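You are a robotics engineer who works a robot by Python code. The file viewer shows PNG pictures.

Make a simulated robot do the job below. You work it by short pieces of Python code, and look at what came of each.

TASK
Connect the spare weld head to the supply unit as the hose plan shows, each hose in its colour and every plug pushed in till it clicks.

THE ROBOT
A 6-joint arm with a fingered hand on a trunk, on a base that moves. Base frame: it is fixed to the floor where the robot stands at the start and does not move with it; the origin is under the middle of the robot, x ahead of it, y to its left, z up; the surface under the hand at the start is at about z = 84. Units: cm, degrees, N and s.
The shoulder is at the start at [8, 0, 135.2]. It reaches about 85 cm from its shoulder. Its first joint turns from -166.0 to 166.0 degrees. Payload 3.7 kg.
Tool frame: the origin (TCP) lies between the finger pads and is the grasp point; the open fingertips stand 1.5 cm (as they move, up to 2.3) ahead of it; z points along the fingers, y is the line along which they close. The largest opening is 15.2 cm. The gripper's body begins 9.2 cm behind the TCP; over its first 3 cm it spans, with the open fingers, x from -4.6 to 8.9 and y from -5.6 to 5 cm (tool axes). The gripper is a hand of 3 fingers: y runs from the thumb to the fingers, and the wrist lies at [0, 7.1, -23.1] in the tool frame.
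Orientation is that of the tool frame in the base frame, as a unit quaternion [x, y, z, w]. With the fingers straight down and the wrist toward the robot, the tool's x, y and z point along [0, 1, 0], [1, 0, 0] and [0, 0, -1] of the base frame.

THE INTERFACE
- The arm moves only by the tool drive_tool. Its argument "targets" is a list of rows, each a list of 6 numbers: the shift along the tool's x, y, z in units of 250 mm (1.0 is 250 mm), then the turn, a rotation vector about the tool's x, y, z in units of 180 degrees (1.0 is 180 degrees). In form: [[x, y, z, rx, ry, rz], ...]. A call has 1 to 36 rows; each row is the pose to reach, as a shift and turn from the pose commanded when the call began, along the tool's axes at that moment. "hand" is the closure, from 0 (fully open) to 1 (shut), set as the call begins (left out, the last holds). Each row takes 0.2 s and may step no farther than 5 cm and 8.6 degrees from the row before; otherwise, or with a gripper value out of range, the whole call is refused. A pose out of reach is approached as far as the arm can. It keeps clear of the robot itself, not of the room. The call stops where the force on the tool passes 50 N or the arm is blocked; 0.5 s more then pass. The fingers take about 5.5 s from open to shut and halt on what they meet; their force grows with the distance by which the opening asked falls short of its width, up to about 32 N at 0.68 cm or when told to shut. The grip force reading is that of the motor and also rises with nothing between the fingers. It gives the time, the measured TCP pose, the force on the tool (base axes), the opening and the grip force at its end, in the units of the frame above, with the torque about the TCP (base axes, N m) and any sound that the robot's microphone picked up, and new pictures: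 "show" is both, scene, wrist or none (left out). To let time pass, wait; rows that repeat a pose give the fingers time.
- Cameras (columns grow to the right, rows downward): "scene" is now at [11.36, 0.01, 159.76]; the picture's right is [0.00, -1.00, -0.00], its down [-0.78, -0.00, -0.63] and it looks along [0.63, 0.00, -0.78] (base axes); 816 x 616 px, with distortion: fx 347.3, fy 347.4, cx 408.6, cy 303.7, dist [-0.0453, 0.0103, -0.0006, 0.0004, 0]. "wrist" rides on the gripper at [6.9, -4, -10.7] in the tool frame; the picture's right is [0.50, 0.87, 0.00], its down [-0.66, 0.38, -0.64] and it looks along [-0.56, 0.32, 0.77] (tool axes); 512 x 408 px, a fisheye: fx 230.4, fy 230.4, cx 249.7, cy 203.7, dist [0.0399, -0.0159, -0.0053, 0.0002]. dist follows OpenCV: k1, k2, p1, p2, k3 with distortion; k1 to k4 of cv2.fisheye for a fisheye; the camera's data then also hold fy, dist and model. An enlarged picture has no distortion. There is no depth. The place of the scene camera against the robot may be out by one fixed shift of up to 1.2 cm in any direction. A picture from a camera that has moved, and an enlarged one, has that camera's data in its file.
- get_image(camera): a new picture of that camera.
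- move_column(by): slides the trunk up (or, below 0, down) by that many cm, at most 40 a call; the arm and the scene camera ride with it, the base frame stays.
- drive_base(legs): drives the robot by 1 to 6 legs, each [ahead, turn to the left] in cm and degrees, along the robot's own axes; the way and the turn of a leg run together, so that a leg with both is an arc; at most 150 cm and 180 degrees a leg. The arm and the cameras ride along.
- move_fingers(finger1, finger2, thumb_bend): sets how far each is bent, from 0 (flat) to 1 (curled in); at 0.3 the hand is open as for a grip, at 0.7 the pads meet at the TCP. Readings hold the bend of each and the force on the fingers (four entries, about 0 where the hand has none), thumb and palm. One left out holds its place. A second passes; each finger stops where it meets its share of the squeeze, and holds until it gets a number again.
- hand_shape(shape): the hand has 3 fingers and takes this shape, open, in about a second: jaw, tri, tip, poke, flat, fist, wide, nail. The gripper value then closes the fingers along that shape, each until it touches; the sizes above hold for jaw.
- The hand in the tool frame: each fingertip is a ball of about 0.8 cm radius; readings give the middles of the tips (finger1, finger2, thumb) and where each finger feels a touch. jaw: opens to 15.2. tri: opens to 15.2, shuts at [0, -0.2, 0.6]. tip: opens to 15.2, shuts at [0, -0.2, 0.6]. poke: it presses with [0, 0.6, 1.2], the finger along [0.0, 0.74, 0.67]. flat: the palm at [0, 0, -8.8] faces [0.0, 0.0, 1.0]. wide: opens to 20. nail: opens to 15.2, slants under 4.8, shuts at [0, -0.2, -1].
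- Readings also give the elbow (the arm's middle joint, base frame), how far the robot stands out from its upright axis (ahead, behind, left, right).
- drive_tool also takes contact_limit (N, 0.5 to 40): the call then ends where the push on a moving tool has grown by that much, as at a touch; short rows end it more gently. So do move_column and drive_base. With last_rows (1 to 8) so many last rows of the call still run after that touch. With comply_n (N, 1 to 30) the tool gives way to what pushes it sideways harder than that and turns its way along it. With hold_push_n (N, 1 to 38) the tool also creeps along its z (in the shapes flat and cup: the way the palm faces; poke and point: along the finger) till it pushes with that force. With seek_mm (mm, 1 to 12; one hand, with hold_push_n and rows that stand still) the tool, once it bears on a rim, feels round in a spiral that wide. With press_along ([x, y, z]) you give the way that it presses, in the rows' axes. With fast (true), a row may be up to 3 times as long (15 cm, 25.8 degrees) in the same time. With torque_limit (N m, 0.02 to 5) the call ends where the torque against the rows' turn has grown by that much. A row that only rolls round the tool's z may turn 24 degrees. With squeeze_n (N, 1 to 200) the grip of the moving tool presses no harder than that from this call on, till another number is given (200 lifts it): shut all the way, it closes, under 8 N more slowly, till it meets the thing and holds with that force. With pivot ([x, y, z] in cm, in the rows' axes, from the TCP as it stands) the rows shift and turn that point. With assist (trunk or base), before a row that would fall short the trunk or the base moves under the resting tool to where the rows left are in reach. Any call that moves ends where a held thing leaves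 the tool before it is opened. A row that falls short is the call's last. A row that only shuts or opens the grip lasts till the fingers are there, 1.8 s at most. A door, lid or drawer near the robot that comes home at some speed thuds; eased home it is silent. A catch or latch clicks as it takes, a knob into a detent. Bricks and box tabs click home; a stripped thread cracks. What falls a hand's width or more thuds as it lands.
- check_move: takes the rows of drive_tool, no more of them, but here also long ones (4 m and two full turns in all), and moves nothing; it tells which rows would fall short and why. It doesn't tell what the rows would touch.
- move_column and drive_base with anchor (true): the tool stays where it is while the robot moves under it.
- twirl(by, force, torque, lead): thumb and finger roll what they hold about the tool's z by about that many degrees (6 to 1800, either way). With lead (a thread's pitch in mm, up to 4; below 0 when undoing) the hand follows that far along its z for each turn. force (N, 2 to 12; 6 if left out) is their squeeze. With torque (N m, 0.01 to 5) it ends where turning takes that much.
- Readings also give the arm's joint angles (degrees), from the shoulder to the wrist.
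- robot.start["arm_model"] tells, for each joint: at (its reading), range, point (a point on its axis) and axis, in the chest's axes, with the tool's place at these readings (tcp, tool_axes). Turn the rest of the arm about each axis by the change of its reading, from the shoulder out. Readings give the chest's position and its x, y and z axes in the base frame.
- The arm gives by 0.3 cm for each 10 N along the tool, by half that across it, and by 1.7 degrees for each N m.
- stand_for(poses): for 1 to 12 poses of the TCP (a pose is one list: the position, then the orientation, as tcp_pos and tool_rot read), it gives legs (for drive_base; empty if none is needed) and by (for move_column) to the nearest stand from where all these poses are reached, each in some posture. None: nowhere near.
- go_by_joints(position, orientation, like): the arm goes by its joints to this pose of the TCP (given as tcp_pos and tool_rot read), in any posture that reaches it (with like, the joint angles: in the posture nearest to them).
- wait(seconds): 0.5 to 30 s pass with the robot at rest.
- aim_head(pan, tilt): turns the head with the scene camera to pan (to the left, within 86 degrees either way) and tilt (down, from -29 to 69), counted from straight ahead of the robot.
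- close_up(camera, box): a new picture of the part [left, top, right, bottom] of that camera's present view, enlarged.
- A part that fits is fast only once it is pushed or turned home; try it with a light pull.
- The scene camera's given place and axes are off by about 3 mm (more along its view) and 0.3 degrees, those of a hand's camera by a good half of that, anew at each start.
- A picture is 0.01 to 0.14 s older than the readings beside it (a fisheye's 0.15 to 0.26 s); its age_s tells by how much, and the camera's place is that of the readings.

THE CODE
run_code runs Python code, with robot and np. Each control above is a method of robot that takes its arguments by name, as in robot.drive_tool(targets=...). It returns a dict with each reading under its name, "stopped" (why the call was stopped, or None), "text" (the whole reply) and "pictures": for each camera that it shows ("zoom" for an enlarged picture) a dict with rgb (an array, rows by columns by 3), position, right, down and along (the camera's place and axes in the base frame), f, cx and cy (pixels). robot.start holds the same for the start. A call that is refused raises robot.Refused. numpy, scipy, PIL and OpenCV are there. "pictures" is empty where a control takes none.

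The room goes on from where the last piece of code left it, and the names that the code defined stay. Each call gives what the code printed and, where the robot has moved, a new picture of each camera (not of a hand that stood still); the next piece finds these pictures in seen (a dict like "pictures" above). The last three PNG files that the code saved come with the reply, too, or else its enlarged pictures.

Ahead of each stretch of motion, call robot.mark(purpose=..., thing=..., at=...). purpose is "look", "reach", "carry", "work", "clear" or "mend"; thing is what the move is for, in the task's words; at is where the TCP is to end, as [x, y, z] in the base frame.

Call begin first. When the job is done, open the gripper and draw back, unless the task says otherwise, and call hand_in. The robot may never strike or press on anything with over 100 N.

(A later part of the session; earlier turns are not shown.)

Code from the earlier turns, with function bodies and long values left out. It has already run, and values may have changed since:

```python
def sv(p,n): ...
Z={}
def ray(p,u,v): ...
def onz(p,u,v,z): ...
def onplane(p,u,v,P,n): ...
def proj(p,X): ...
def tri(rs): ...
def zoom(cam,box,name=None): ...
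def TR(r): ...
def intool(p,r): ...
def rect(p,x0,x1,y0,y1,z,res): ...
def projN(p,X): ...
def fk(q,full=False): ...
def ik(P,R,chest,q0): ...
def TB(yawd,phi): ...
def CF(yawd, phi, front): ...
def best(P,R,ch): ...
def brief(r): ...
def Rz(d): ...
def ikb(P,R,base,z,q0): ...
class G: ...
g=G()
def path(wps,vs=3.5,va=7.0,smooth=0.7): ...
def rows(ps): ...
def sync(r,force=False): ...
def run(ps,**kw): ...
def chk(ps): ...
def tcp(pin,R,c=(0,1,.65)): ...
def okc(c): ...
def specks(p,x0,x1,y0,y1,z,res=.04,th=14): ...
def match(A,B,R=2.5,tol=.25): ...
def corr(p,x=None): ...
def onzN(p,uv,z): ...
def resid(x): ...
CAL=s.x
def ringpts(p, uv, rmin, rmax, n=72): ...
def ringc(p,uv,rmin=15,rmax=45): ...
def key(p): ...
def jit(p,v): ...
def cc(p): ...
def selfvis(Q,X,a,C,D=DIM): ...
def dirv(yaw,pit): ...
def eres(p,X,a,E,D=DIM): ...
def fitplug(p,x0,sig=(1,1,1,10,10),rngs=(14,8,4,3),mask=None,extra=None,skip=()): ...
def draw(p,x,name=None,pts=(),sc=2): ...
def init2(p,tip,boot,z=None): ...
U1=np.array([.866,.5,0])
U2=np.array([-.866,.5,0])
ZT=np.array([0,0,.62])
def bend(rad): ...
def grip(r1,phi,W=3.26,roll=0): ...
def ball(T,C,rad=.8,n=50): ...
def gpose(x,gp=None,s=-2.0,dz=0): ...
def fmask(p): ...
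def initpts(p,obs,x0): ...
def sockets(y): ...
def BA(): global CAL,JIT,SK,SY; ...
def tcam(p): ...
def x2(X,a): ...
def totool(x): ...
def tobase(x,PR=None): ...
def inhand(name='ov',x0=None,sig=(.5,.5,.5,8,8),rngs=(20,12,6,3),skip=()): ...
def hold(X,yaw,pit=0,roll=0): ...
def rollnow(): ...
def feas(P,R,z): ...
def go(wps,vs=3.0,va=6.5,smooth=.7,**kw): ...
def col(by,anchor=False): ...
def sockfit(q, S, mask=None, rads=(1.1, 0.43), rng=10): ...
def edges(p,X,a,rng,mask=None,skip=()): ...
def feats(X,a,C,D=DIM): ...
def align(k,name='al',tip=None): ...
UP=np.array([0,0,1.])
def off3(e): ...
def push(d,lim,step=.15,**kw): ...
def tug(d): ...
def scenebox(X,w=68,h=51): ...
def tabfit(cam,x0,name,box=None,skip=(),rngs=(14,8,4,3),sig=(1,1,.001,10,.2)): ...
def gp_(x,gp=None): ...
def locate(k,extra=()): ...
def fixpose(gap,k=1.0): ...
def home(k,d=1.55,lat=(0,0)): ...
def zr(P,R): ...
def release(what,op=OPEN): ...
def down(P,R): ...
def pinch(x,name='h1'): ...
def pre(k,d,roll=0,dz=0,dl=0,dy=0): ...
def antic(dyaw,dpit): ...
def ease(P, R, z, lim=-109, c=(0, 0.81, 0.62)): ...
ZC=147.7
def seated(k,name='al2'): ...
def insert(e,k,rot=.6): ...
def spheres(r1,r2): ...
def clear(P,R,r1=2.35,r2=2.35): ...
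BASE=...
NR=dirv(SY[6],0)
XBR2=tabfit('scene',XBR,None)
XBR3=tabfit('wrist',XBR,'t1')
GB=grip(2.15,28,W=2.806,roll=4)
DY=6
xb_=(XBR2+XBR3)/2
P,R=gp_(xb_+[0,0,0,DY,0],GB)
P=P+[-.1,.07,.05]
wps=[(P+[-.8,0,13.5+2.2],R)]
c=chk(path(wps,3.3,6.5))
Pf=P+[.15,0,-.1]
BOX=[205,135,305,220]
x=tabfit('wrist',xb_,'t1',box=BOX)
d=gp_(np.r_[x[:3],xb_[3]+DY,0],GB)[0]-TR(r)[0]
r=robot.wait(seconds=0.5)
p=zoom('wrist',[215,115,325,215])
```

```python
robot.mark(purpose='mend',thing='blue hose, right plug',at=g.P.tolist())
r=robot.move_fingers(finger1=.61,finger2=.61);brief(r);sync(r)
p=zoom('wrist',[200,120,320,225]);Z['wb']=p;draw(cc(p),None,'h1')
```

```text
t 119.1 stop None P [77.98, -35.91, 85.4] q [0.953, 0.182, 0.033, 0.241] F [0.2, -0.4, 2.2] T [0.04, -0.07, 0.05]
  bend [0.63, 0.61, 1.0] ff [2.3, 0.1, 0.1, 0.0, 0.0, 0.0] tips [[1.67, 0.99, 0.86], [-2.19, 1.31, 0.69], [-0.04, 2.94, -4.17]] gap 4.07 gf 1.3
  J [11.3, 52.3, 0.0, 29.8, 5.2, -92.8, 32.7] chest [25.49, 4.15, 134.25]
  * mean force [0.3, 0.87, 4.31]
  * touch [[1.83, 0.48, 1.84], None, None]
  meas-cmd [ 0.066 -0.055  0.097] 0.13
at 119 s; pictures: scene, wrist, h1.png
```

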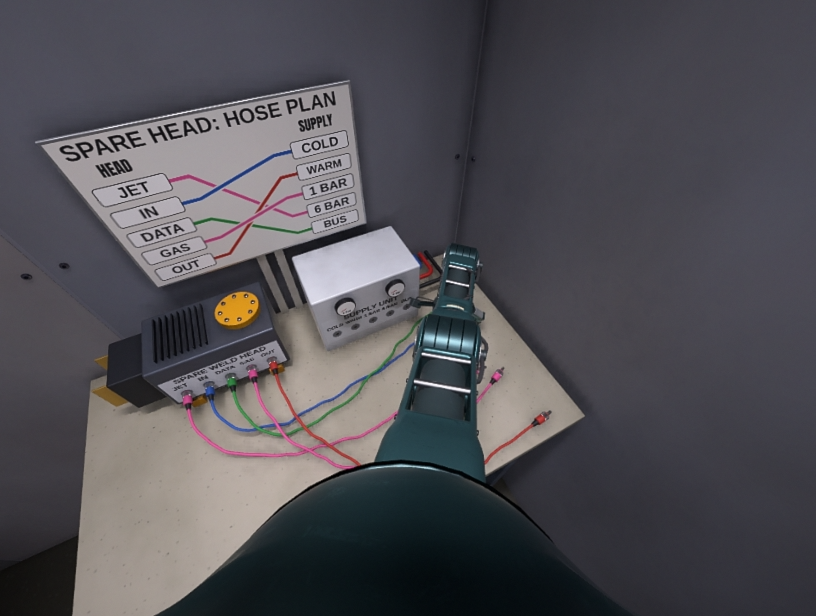

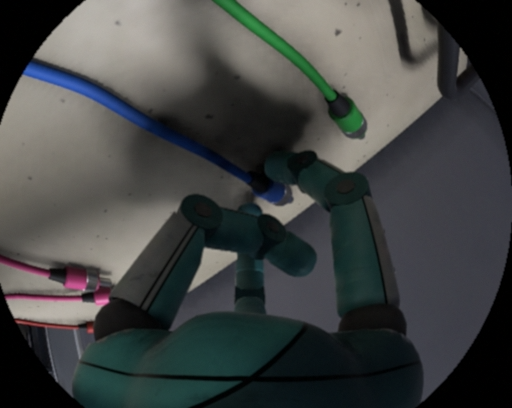

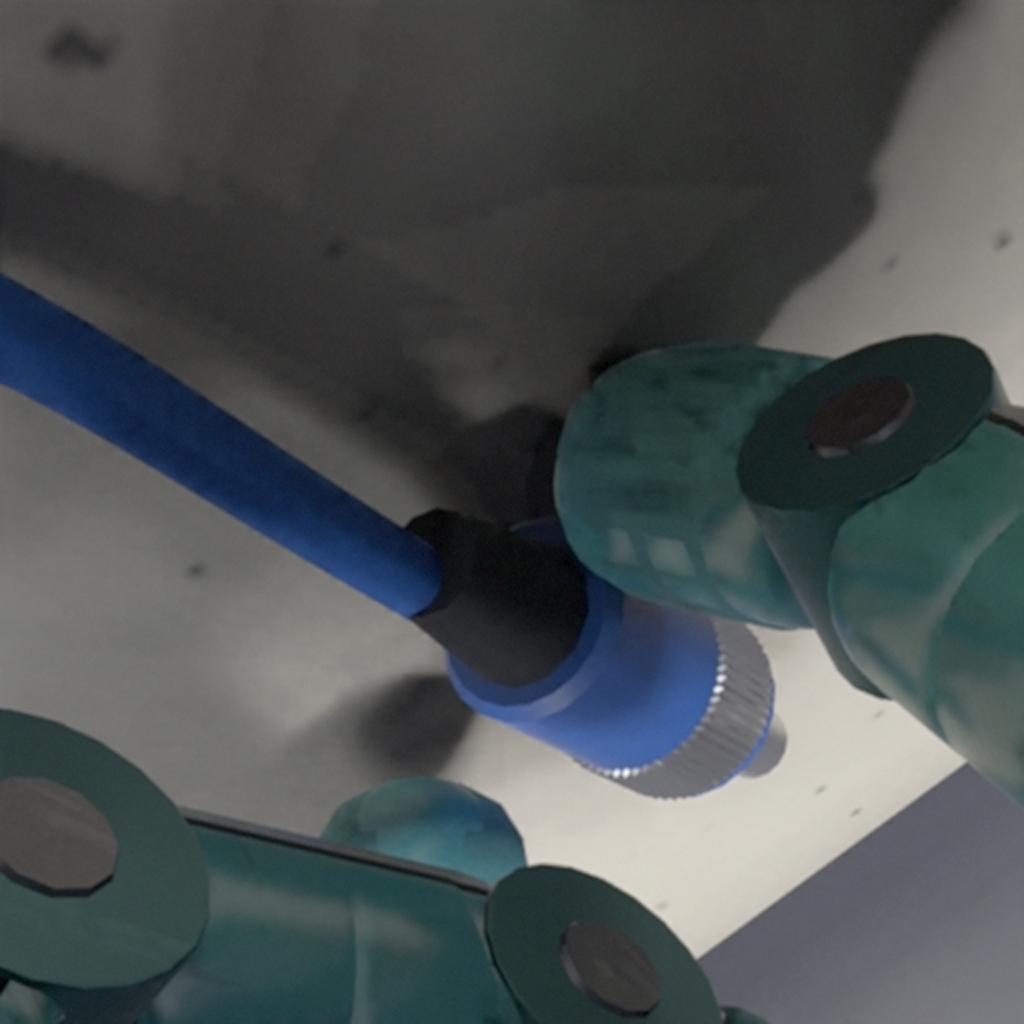

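```python
q=cc(Z['wb']);x0=init2(q,(378,371),(208,287),84.9);print(x0)
xb_=fitplug(q,x0,sig=(1,1,.001,10,.2),mask=fmask(q));draw(q,xb_,'t1')
W=robot.get_image(camera='wrist')['pictures']['wrist'];XGR=tabfit('wrist',init2(cc(W),(360,134),(333,98),84.9),'t2')
P,R=TR(g.r);a=dirv(xb_[3],0);l=np.cross(UP,a)
for T in g.r['fingertips'][:2]: d=P+R@T-xb_[:3];print(P+R@T,d@a,d@l)
for dx in (0,-2,-4,-5):
  for dyaw in (0,8): print(dx,dyaw,clear(*gp_(xb_+[dx,0,0,dyaw,0])).min(),end=' | ')
```

```text
[ 78.716 -39.8    84.9   -84.596   0.   ]
  plug [ 78.734 -39.838  84.9   -86.246  -0.163] n 86 med 0.23 sd [0.005 0.01  0.001 0.112 0.129]
  plug [ 85.543 -38.656  84.897 -78.457  -0.762] n 106 med 0.44 sd [0.005 0.009 0.001 0.107 0.122]
[ 79.993 -36.498  85.067] -3.250025389432098 1.4751787608527358
[ 76.477 -38.084  85.463] -1.898251682031029 -2.1368082446263563
0 0 -1.6 | 0 8 -1.3 | -2 0 -1.0 | -2 8 0.7 | -4 0 0.9 | -4 8 2.7 | -5 0 1.9 | -5 8 3.7 |
at 119 s; pictures: t1.png, t2.png
```

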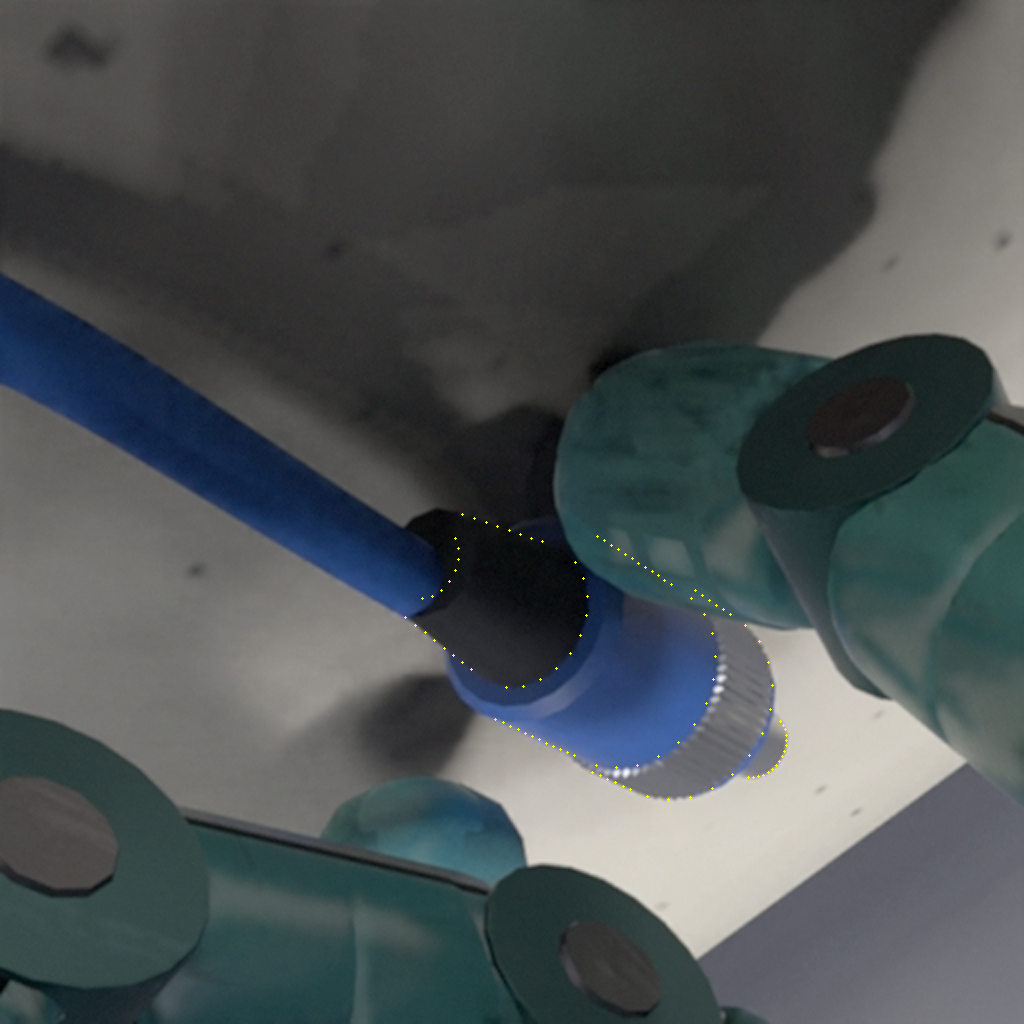

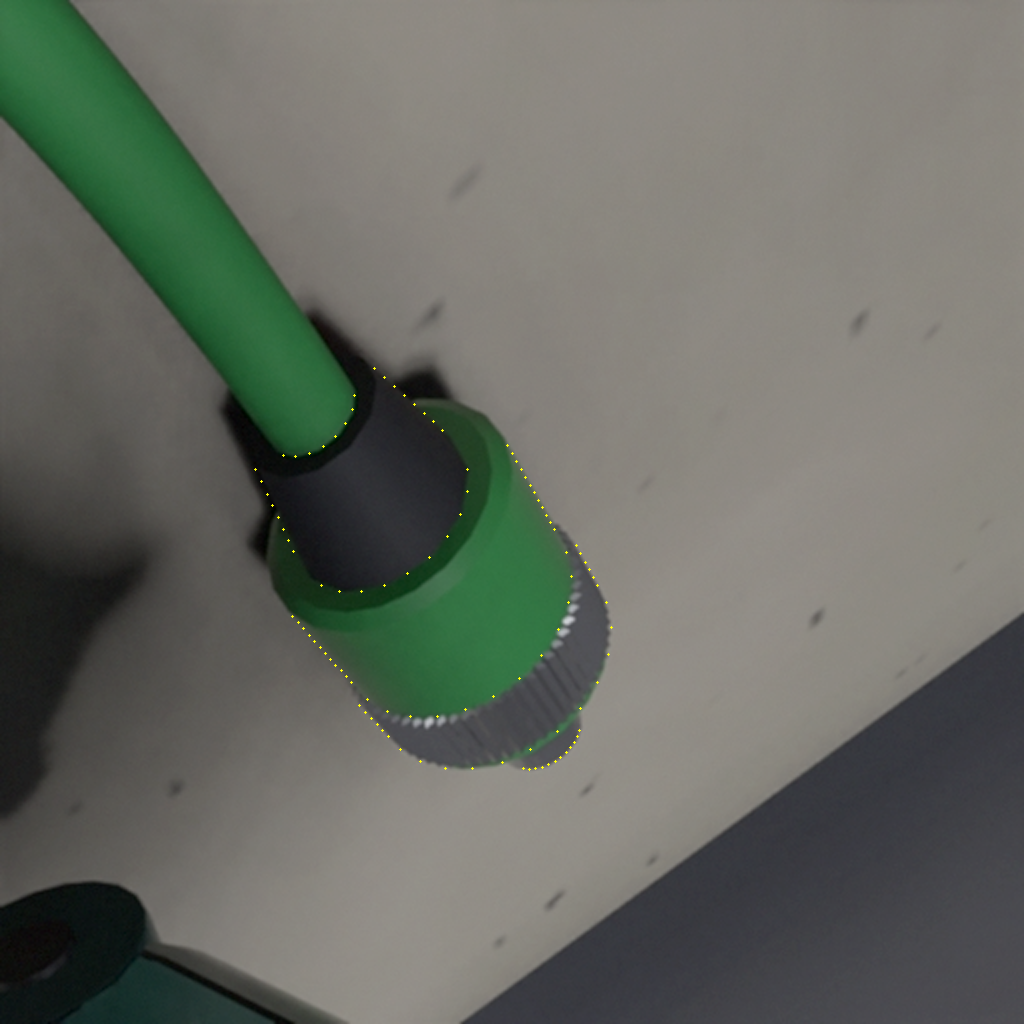

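```python
T1=np.array([2.17,1.26,.65])
def f1at(X,R): return np.array(X,float)-R@T1,R
Rt=TB(-76,29);w2=f1at([75.7,-37.2,85.45],Rt);print(clear(*w2).min())
robot.mark(purpose='mend',thing='blue hose, right plug',at=w2[0].tolist())
r=go([(g.P+[-.1,-.3,.25],g.R,.4),w2+(.7,)],va=3,smooth=.5)
p=zoom('wrist',[200,120,320,225]);Z['wb']=p;draw(cc(p),None,'h1')
```

```text
3.9
t 121.8 stop None P [73.1, -36.34, 85.39] q [0.961, 0.118, 0.029, 0.247] F [-0.2, 0.0, 0.0] T [-0.03, -0.03, -0.04]
  bend [0.62, 0.61, 0.99] ff [0.2, 0.1, 0.0, 0.0, 0.0, 0.0] tips [[1.93, 1.1, 1.0], [-2.19, 1.31, 0.69], [-0.03, 2.96, -4.02]] gap 4.1 gf 0.0
  J [14.7, 39.8, 0.0, 55.2, 6.7, -104.0, 37.9] chest [25.51, 4.14, 134.25]
  * joints allow a turn about the tool's z of [130.0, -210.0]
  meas-cmd [-0.152  0.01  -0.018] 0.24
at 122 s; pictures: scene, wrist, h1.png
```

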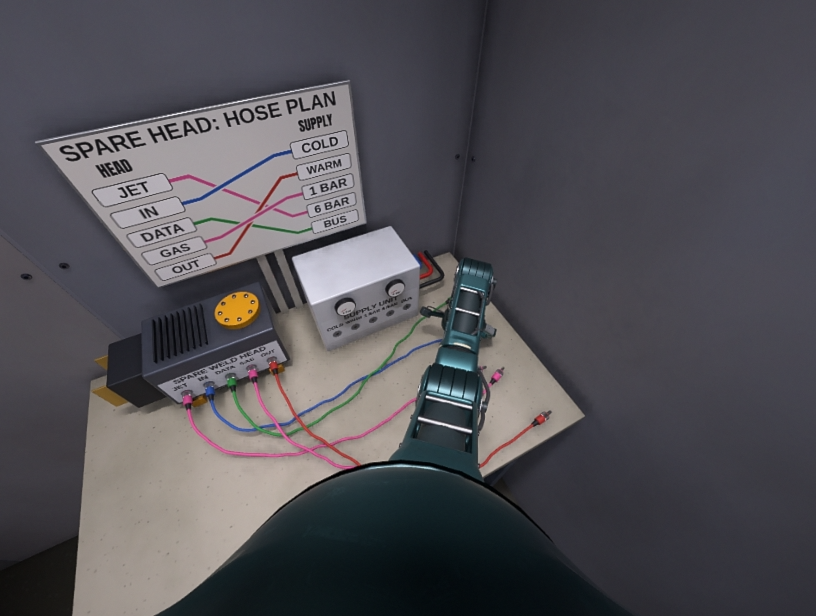

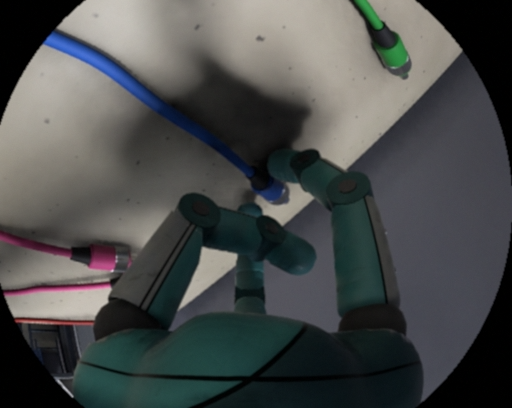

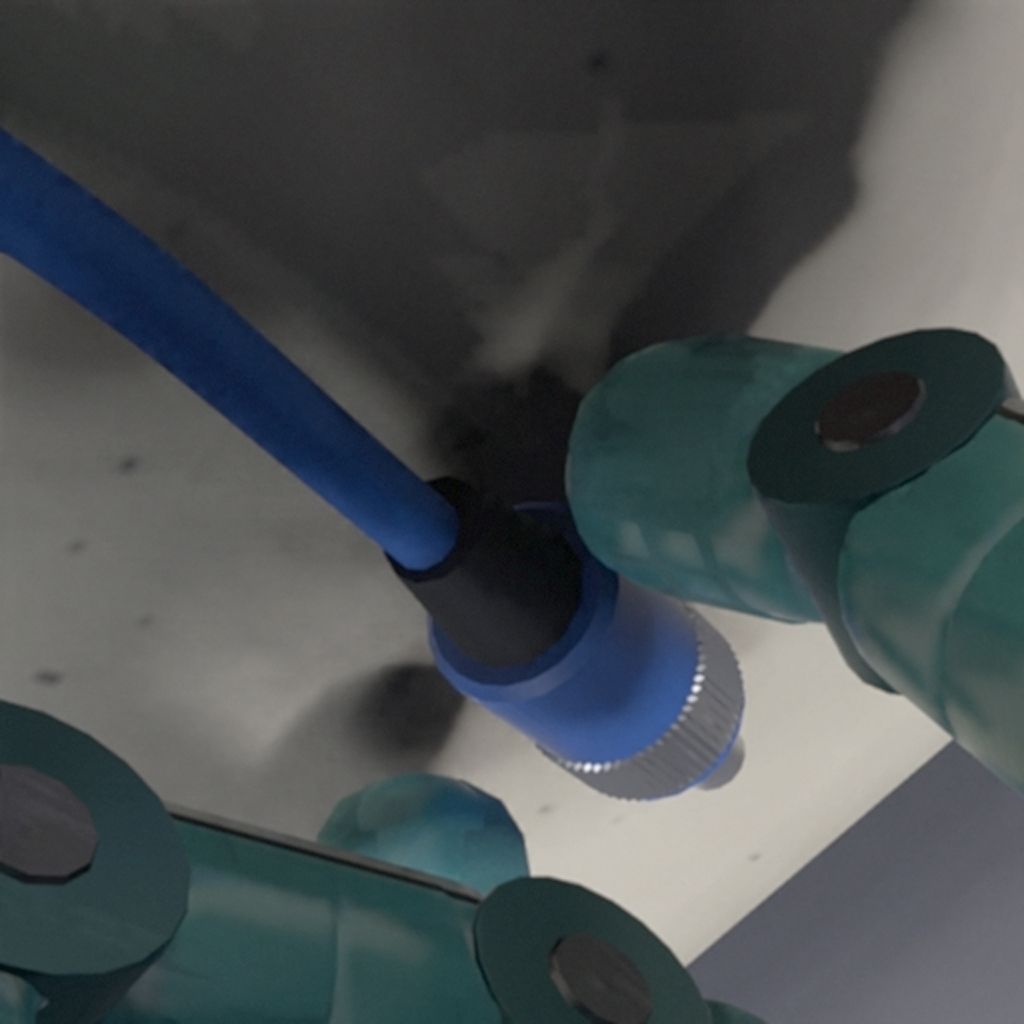

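```python
q=cc(Z['wb']);x0=init2(q,(356,377),(211,265),84.9);print(x0)
xb_=fitplug(q,x0,sig=(1,1,.001,10,.2),mask=fmask(q));draw(q,xb_,'t1')
P,R=TR(g.r);a=dirv(xb_[3],0);l=np.cross(UP,a)
for T in g.r['fingertips'][:2]: d=P+R@T-xb_[:3];print(P+R@T,d@a,d@l)
for ph in (29,26):
  for dyaw in (0,3): print(ph,dyaw,clear(*gp_(xb_+[0,0,0,dyaw,0],grip(1.62,ph,W=2.806))).min(),ikb(*gp_(xb_+[0,0,0,dyaw,0],grip(1.62,ph,W=2.806)),BASE,134.2,g.r['joint angles']))
```

```text
[ 73.441 -39.916  84.9   -98.691   0.   ]
  plug [ 73.431 -39.974  84.9   -99.701  -0.646] n 91 med 0.27 sd [0.007 0.01  0.001 0.148 0.14 ]
[ 75.321 -37.278  85.039] -2.9764902657966905 1.4085930719361073
[ 71.332 -38.305  85.422] -1.291509623539231 -2.3501934923751504
29 0 0.9 (array([ 13.097,  47.106,   0.   ,  40.434,   9.708, -92.736,  61.924]), np.float64(5.002700277658657e-14))
29 3 0.8 (array([ 13.323,  45.824,   0.   ,  43.054,   9.418, -94.59 ,  58.96 ]), np.float64(5.0667750744196454e-14))
26 0 1.3 (array([ 14.268,  49.22 ,   0.   ,  36.677,  12.204, -92.788,  60.589]), np.float64(1.8259640941178119e-13))
26 3 1.2 (array([ 14.464,  48.001,   0.   ,  39.211,  11.825, -94.737,  57.736]), np.float64(1.816145812009378e-14))
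at 122 s; pictures: t1.png
```

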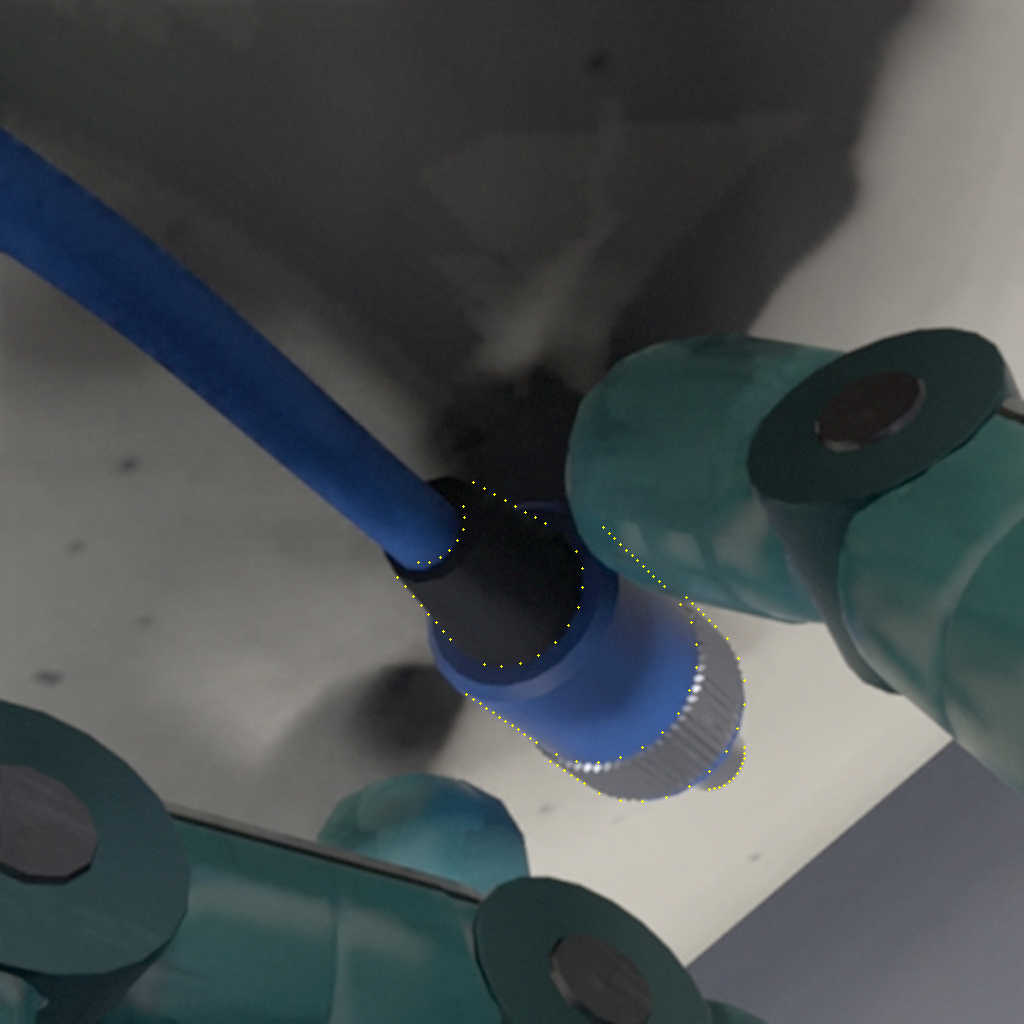

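```python
G28=grip(1.62,28,W=2.806);P,R=gp_(xb_,G28);P=P+[0,0,.08]
BOX=[205,140,305,225]
robot.mark(purpose='reach',thing='blue hose, right plug',at=P.tolist())
r=go([(P,R,.5)],va=5)
x=tabfit('wrist',xb_,'t1',box=BOX,rngs=(22,14,8,4,3));print(gp_(x,G28)[0]-TR(r)[0])
```

```text
t 123.4 stop None P [73.93, -36.94, 85.43] q [0.967, -0.081, -0.022, 0.242] F [1.2, 0.9, 0.7] T [0.0, 0.0, 0.01]
  bend [0.62, 0.61, 1.0] ff [0.3, 0.0, 0.0, 0.0, 0.0, 0.0] tips [[1.89, 1.07, 0.9], [-2.19, 1.31, 0.69], [-0.01, 2.96, -3.98]] gap 4.07 gf 0.2
  J [13.5, 47.4, 0.0, 40.0, 10.4, -93.2, 61.6] chest [25.5, 4.15, 134.25]
  * joints allow a turn about the tool's z of [100.0, -10.0]
  meas-cmd [-0.024 -0.028  0.013] 0.24
  plug [  73.695  -39.894   84.897 -101.002   -0.961] n 97 med 0.4 sd [0.005 0.006 0.001 0.103 0.118]
[ 0.358  0.095 -0.093]
at 123 s; pictures: scene, wrist, t1.png
```

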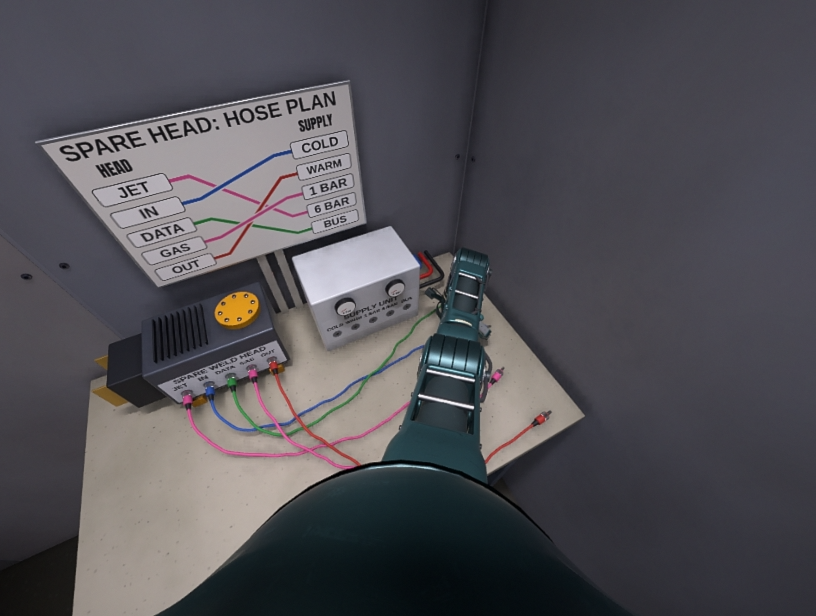

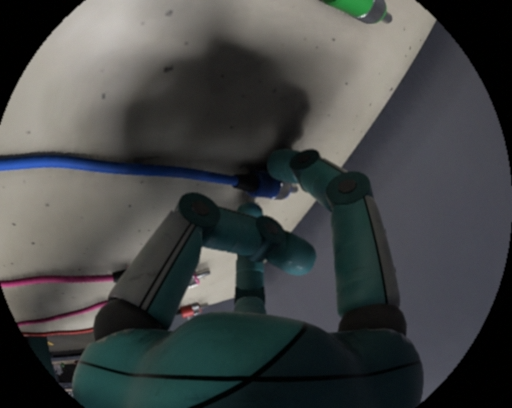

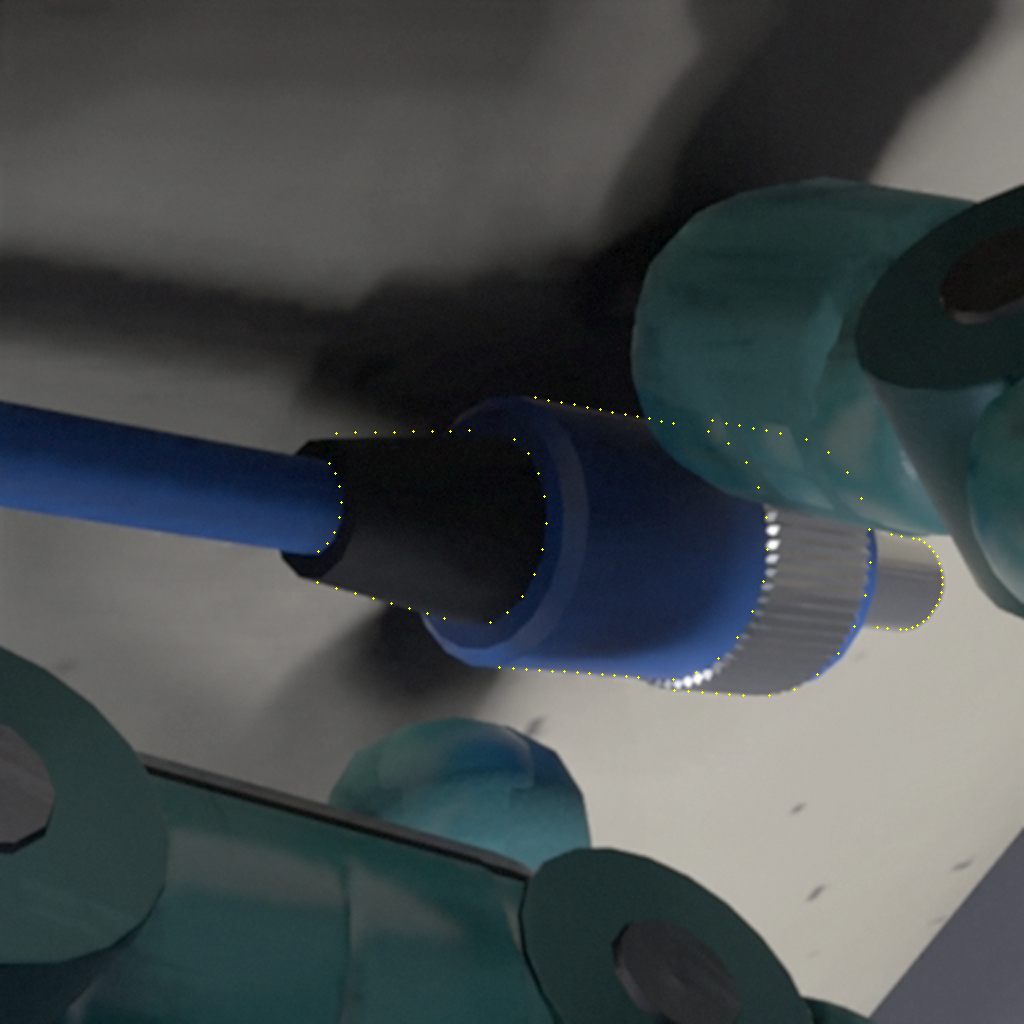

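```python
def bycam(p,PR):
    P,R=PR;q=tcam(p);q['position']=R@q['position']+P
    for k in('right','down','along'): q[k]=R@q[k]
    return q
def between(x0,gp=None):
    p=zoom('wrist',BOX);P,R=TR(g.r);q0=cc(p);q=bycam(p,(P,R));print('  cam noise',q0['position']-q['position'])
    dz=(q0['position']-q['position'])[2]/2
    x=fitplug(q,np.r_[x0[:2],CAL[0]+.83-dz,x0[3],0],sig=(1,1,.001,10,.2),mask=fmask(q),rngs=(22,14,8,4,3));d=gp_(x,gp)[0]-P;a=dirv(x[3],0)
    o=np.array([d@a,d@np.cross(UP,a),d[2]-dz]);print('  plug off (fwd,left,up)',o);return o
between(xb_,G28)
```

```text
cam noise [ 0.161  0.201 -0.139]
  plug [  73.479  -40.184   84.966 -100.592   -0.8  ] n 101 med 0.35 sd [0.005 0.006 0.001 0.099 0.106]
  plug off (fwd,left,up) [ 0.165  0.153 -0.023]
at 123 s; pictures: 255_zoom.png
```

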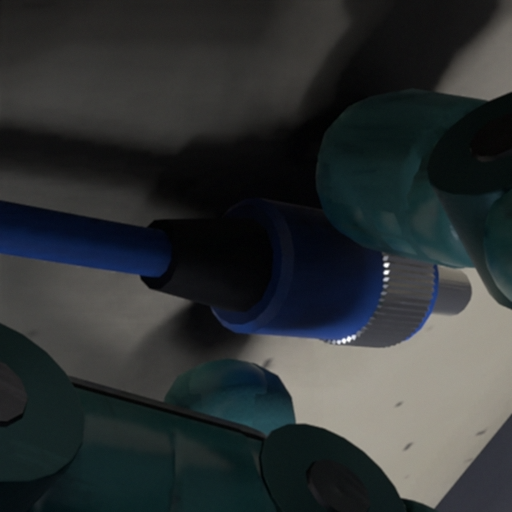

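```python
r=robot.move_fingers(finger1=.635,finger2=.635);brief(r);sync(r)
T=np.array(r['fingertips'])
if abs(T[0,0]+T[1,0])<.22 and abs(T[0,2]-T[1,2])<.22: pinch(xb_)
```

```text
t 124.3 stop None P [73.9, -36.95, 85.43] q [0.967, -0.08, -0.022, 0.242] F [-0.1, 0.0, 1.3] T [0.0, 0.04, 0.0]
  bend [0.63, 0.63, 1.0] ff [0.0, 0.1, 0.1, 0.1, 0.0, 0.0] tips [[1.95, 1.14, 0.59], [-1.91, 1.04, 0.66], [-0.03, 2.96, -3.94]] gap 3.83 gf 0.2
  J [13.5, 47.4, 0.0, 40.0, 10.4, -93.3, 61.5] chest [25.49, 4.14, 134.25]
  * mean force [0.04, -0.26, 0.33]
  meas-cmd [-0.054 -0.038  0.013] 0.31
t 125.5 stop None P [73.89, -36.82, 85.59] q [0.967, -0.08, -0.021, 0.243] F [-1.1, 0.9, 4.8] T [-0.01, 0.01, -0.01]
  bend [0.65, 0.65, 1.0] ff [10.2, 10.8, 0.0, 0.0, 0.0, 0.0] tips [[1.43, 0.82, 0.87], [-1.34, 0.78, 0.91], [-0.05, 2.96, -3.97]] gap 3.96 gf 10.4
  J [13.4, 47.5, 0.0, 40.3, 10.3, -93.6, 61.6] chest [25.44, 4.07, 134.26]
  * mean force [0.01, 0.44, 2.38]
  * touch [[0.8, 0.82, 0.94], [-0.77, 0.82, 0.91], None]
  meas-cmd [-0.064  0.092  0.173] 0.33
  plug [ 0.004  2.607  2.252 89.64  28.764] n 63 med 0.37 sd [0.015 0.018 0.015 0.44  0.405]
   tips [-2.224 -2.255] mid [-2.239  0.052  0.324] touch [array([-2.193,  0.807,  0.292]), array([-2.217, -0.763,  0.314])]
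   base [ 73.339 -40.137  84.839 -99.169  -0.545]
at 125 s; pictures: scene, wrist, h1.png
```

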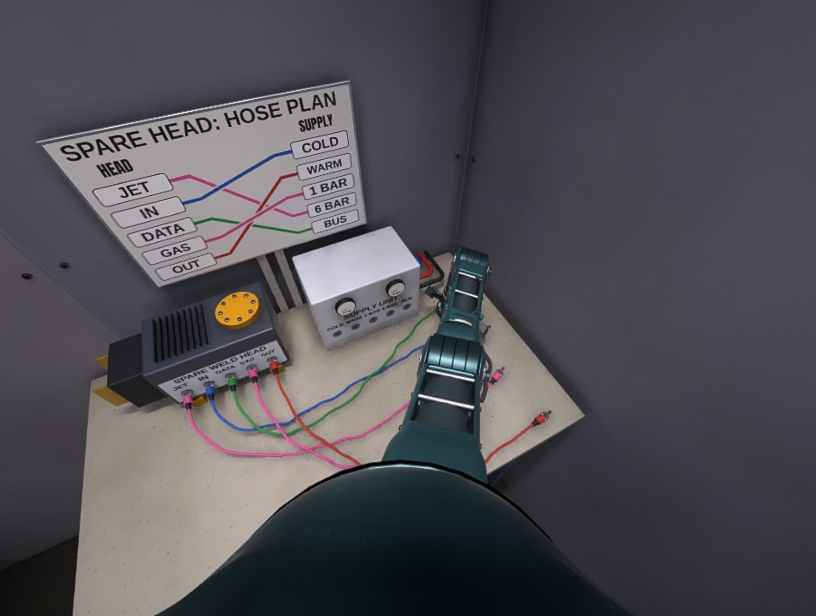

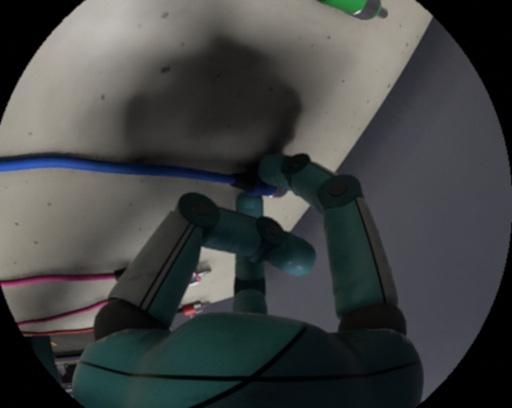

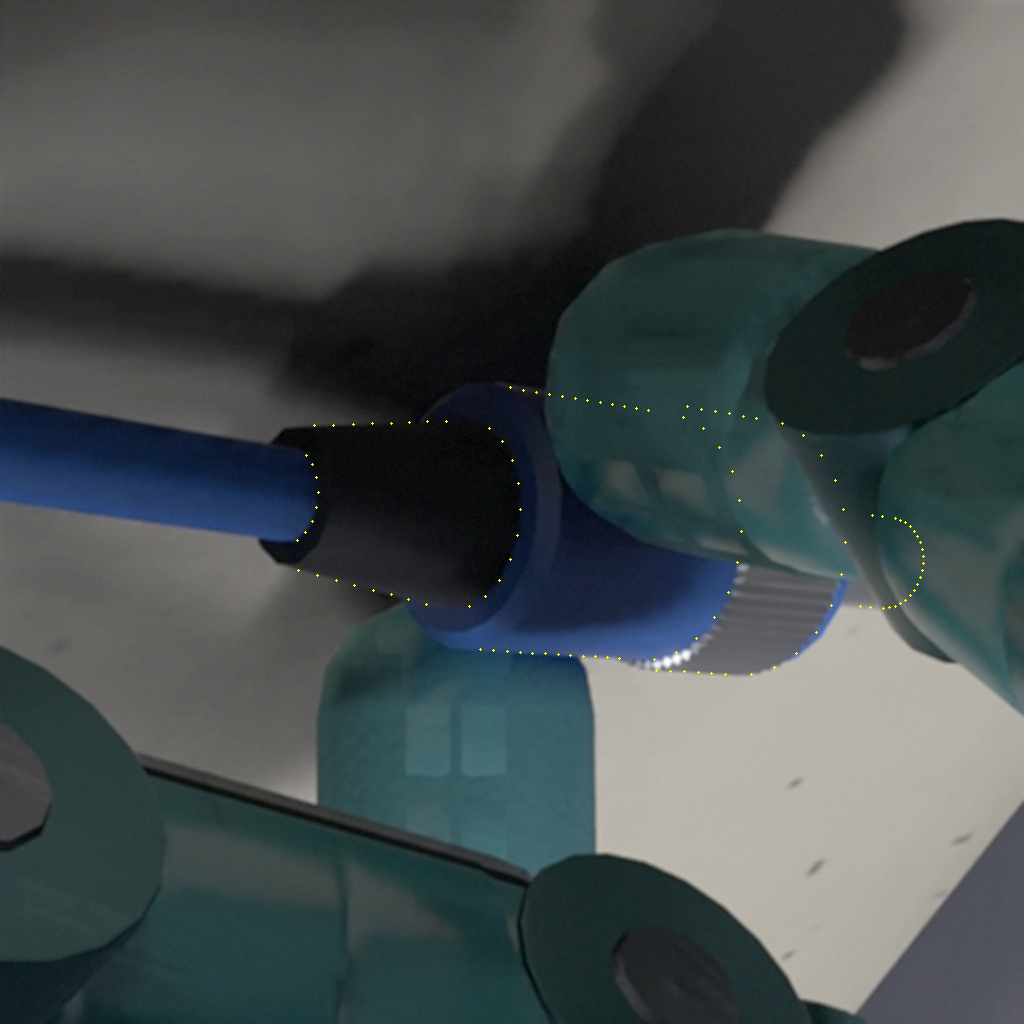

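```python
antic(1.0,-2.7);BIAS=np.array([.2,0,-.1])
robot.mark(purpose='carry',thing='blue hose plug to COLD on the supply unit',at=pre('COLD',.5)[0].tolist())
col(13.4)
wps=[ease(*hold([71,-29,95],-62),ZC),ease(*hold([74,-16,92],-28),ZC),ease(*pre('COLD',3.2,0,.2,-1.0,-5),ZC,-112),pre('COLD',1.0)+(1.0,),pre('COLD',.5)+(.2,)]
print([clear(P,R).min() for P,R in path(wps,3,6.5)])
r=go(wps)
inhand(None,skip=('ak',));locate('COLD',('B6','BUS'));align('COLD','al1')
```

```text
t 127.6 stop None P [73.92, -36.9, 98.72] q [0.967, -0.08, -0.022, 0.242] F [0.1, 0.1, 0.3] T [-0.03, 0.0, -0.02]
  bend [0.65, 0.65, 1.0] ff [9.3, 9.2, 0.1, 0.1, 0.0, 0.0] tips [[1.43, 0.82, 0.87], [-1.34, 0.78, 0.91], [-0.05, 2.96, -3.97]] gap 3.96 gf 9.9
  J [13.5, 47.5, 0.0, 39.9, 10.4, -93.3, 61.5] chest [25.32, 4.07, 147.63]
  * touch [[0.84, 0.85, 0.99], [-0.89, 0.72, 1.0], None]
  meas-cmd [-0.034  0.012 -0.097] 0.31
  lean 8
  lean 6
[np.float64(2.6), np.float64(2.7), np.float64(3.8), np.float64(5.3), np.float64(7.0), np.float64(9.0), np.float64(9.8), np.float64(9.9), np.float64(9.7), np.float64(9.5), np.float64(9.3), np.float64(9.0), np.float64(8.3), np.float64(7.3), np.float64(6.4), np.float64(5.5), np.float64(4.6), np.float64(3.8), np.float64(3.3), np.float64(3.0), np.float64(2.8), np.float64(2.8)]
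t 132.7 stop None P [78.46, -4.79, 90.97] q [0.674, 0.703, 0.164, 0.156] F [0.7, -0.5, 0.0] T [-0.04, -0.01, -0.01]
  bend [0.65, 0.65, 1.0] ff [9.4, 9.2, 0.0, 0.0, 0.1, 0.1] tips [[1.43, 0.82, 0.87], [-1.34, 0.78, 0.91], [-0.1, 3.01, -4.03]] gap 4.01 gf 9.4
  J [-17.1, 22.2, 0.0, 69.9, -2.5, -105.9, -10.4] chest [25.32, 4.07, 147.63]
  * touch [[0.84, 0.83, 0.98], [-0.93, 0.63, 0.99], None]
  * joints allow a turn about the tool's z of [180.0, -150.0]
  meas-cmd [-0.025 -0.079  0.033] 0.4
  plug [ 0.038  2.663  2.239 88.561 25.688] n 60 med 0.49 sd [0.018 0.02  0.016 0.489 0.507]
   tips [-2.222 -2.303] mid [-2.263  0.054  0.409] touch [array([-2.179,  0.848,  0.349]), array([-2.394, -0.917,  0.234])]
   base [81.832 -4.607 90.135  3.732  0.474]
  sock [-0.031 -0.035  1.113  0.438] 20 0.07
  sock [-0.026 -0.02   1.11   0.434] 120 0.53
  sock [-0.025 -0.009  1.11   0.432] 120 0.48
  jit [ 0.009  0.025  0.026  0.031 -0.003 -0.018] res [0.005 0.002 0.005]
  tip px [450.698 283.78 ] tool by cam - reading [ 0.049  0.061 -0.003] - cmd [ 0.024 -0.018  0.03 ]
  sock [-0.    -0.008  1.113  0.438] 20 0.04
  socket - tip (gap, left, up) [ 0.637 -0.084 -0.081] yaw err 1.69 pitch 0.29
at 133 s; pictures: scene, wrist, al1.png
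```

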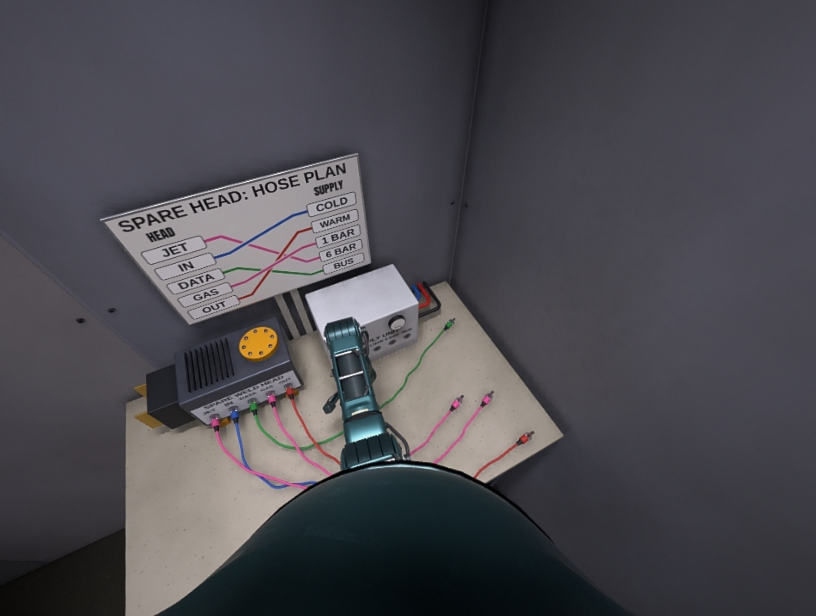

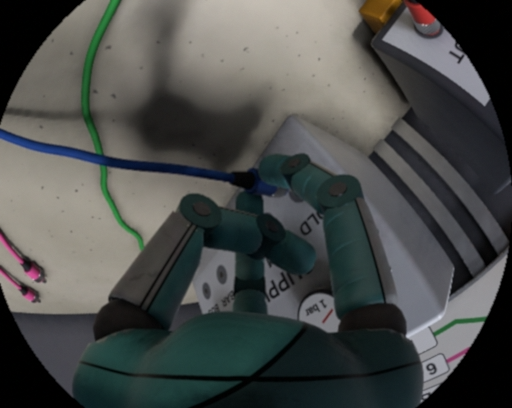

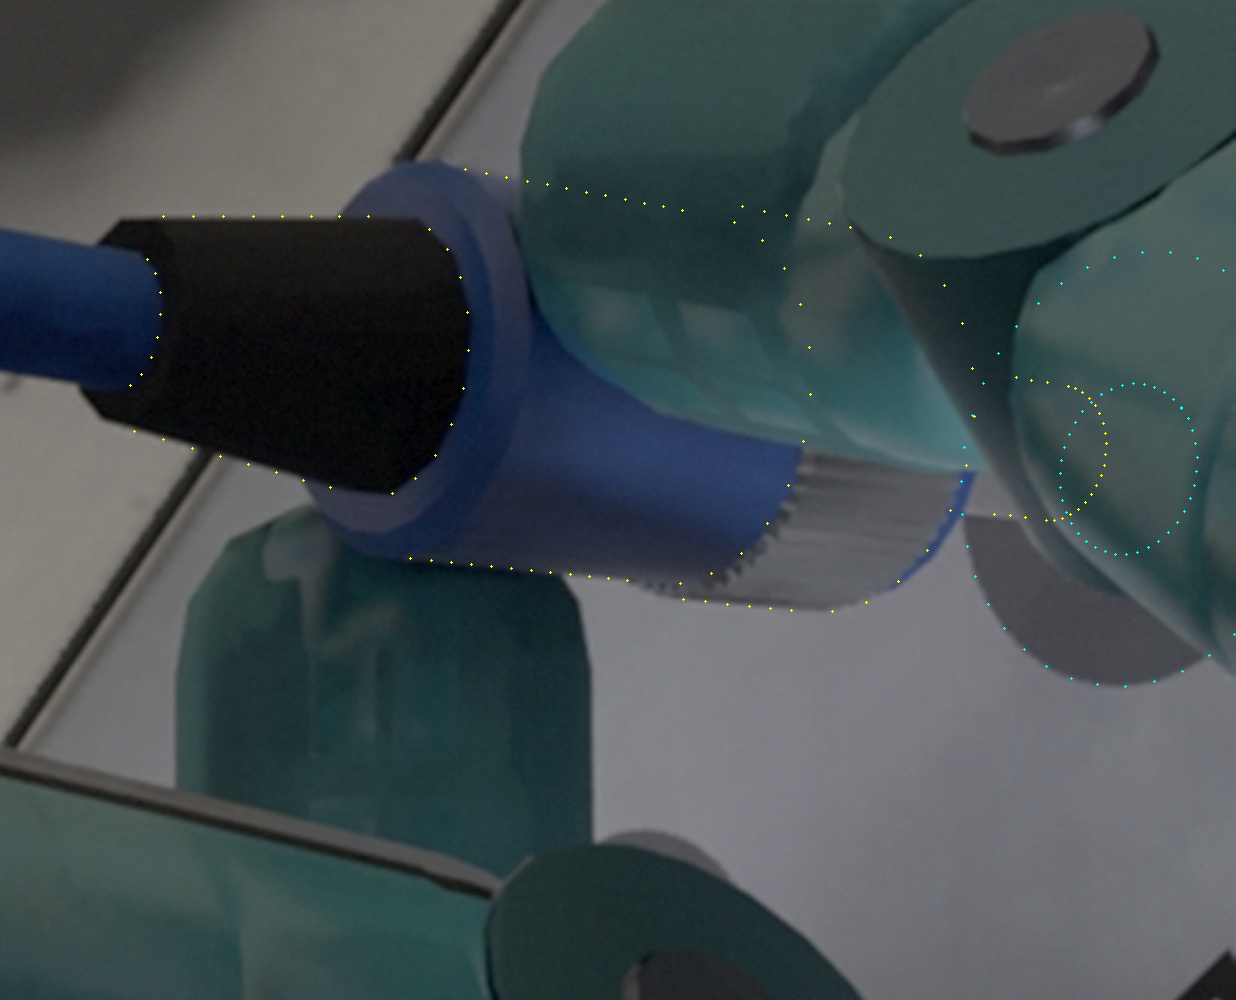

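```python
robot.mark(purpose='work',thing='blue hose plug into COLD',at=(g.P+2.0*NR).tolist())
ok=insert([.64,-.06,-.045],'COLD')
XGR=tabfit('scene',init2(cc(seen['scene']),(454,318),(445,329),84.9),'t1',rngs=(22,14,8,4,3));zoom('scene',[380,270,500,400],'z3')
```

```text
t 134.8 stop None P [79.7, -4.64, 91.0] q [0.68, 0.699, 0.16, 0.155] F [-3.3, -0.7, -0.8] T [-0.04, 0.01, -0.01]
  bend [0.65, 0.65, 1.0] ff [10.2, 10.3, 0.0, 0.0, 0.0, 0.1] tips [[1.33, 0.78, 0.91], [-1.34, 0.78, 0.91], [-0.1, 3.01, -4.03]] gap 3.98 gf 10.4
  J [-17.6, 25.1, 0.0, 65.0, -2.2, -104.3, -8.9] chest [25.23, 4.02, 147.64]
  * touch [[0.81, 0.7, 0.99], [-0.93, 0.69, 1.01], None]
  * joints allow a turn about the tool's z of [180.0, -160.0]
  meas-cmd [-0.225 -0.002  0.093] 0.38
  depth 0.6
  plug [-0.012  2.638  2.285 88.595 25.807] n 55 med 0.41 sd [0.017 0.018 0.016 0.47  0.441]
   tips [-2.241 -2.3  ] mid [-2.27   0.052  0.429] touch [array([-2.29 ,  0.869,  0.331]), array([-2.328, -0.87 ,  0.29 ])]
   base [83.067 -4.557 90.088  2.855 -0.078]
  tip px [446.75  283.415] tool by cam - reading [ 0.041 -0.033 -0.036] - cmd [-0.184 -0.035  0.057]
  sock [0.061 0.061 1.114 0.436] 25 0.12
  socket - tip (gap, left, up) [-0.59   0.086  0.071] yaw err 0.75 pitch -0.14
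  pin depth by picture 0.41
t 136.9 stop None P [80.86, -4.73, 91.0] q [0.68, 0.699, 0.158, 0.154] F [-8.6, 0.5, 2.6] T [0.03, 0.06, -0.05]
  bend [0.67, 0.66, 1.0] ff [11.7, 10.8, 0.0, 0.0, 0.0, 0.0] tips [[1.25, 0.71, 0.81], [-1.19, 0.71, 0.8], [0.02, 2.91, -4.0]] gap 3.91 gf 11.1
  J [-17.8, 28.2, 0.0, 59.9, -2.2, -102.6, -8.6] chest [25.02, 4.07, 147.64]
  * touch [[0.68, 0.54, 1.02], [-0.81, 0.64, 1.23], None]
  * joints allow a turn about the tool's z of [180.0, -160.0]
  meas-cmd [-0.664 -0.146  0.093] 0.47
  went 1.6 of 1.6
NO SNAP
  plug [-0.226  1.974  2.269 99.271 34.292] n 35 med 0.39 sd [0.031 0.074 0.029 1.813 1.512]
   tips [-2.049 -1.73 ] mid [-1.89   0.049  0.483] touch [array([-1.994,  0.664,  0.152]), array([-1.596, -0.791,  0.17 ])]
   base [83.624 -4.881 89.802 -6.177 -9.061]
  tip px [387.247 276.318] tool by cam - reading [0.161 0.225 0.067] - cmd [-0.503  0.079  0.161]
  sock [0.226 0.191 1.112 0.438] 14 0.22
  socket - tip (gap, left, up) [-1.236  0.522  0.58 ] yaw err -8.1 pitch -9.1
  pin depth by picture 0.23
  plug [ 86.787 -39.167  84.897 -64.141  -0.079] n 113 med 0.25 sd [0.007 0.007 0.001 0.155 0.169]
at 137 s; pictures: scene, wrist, al2.png, t1.png, z3.png
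```

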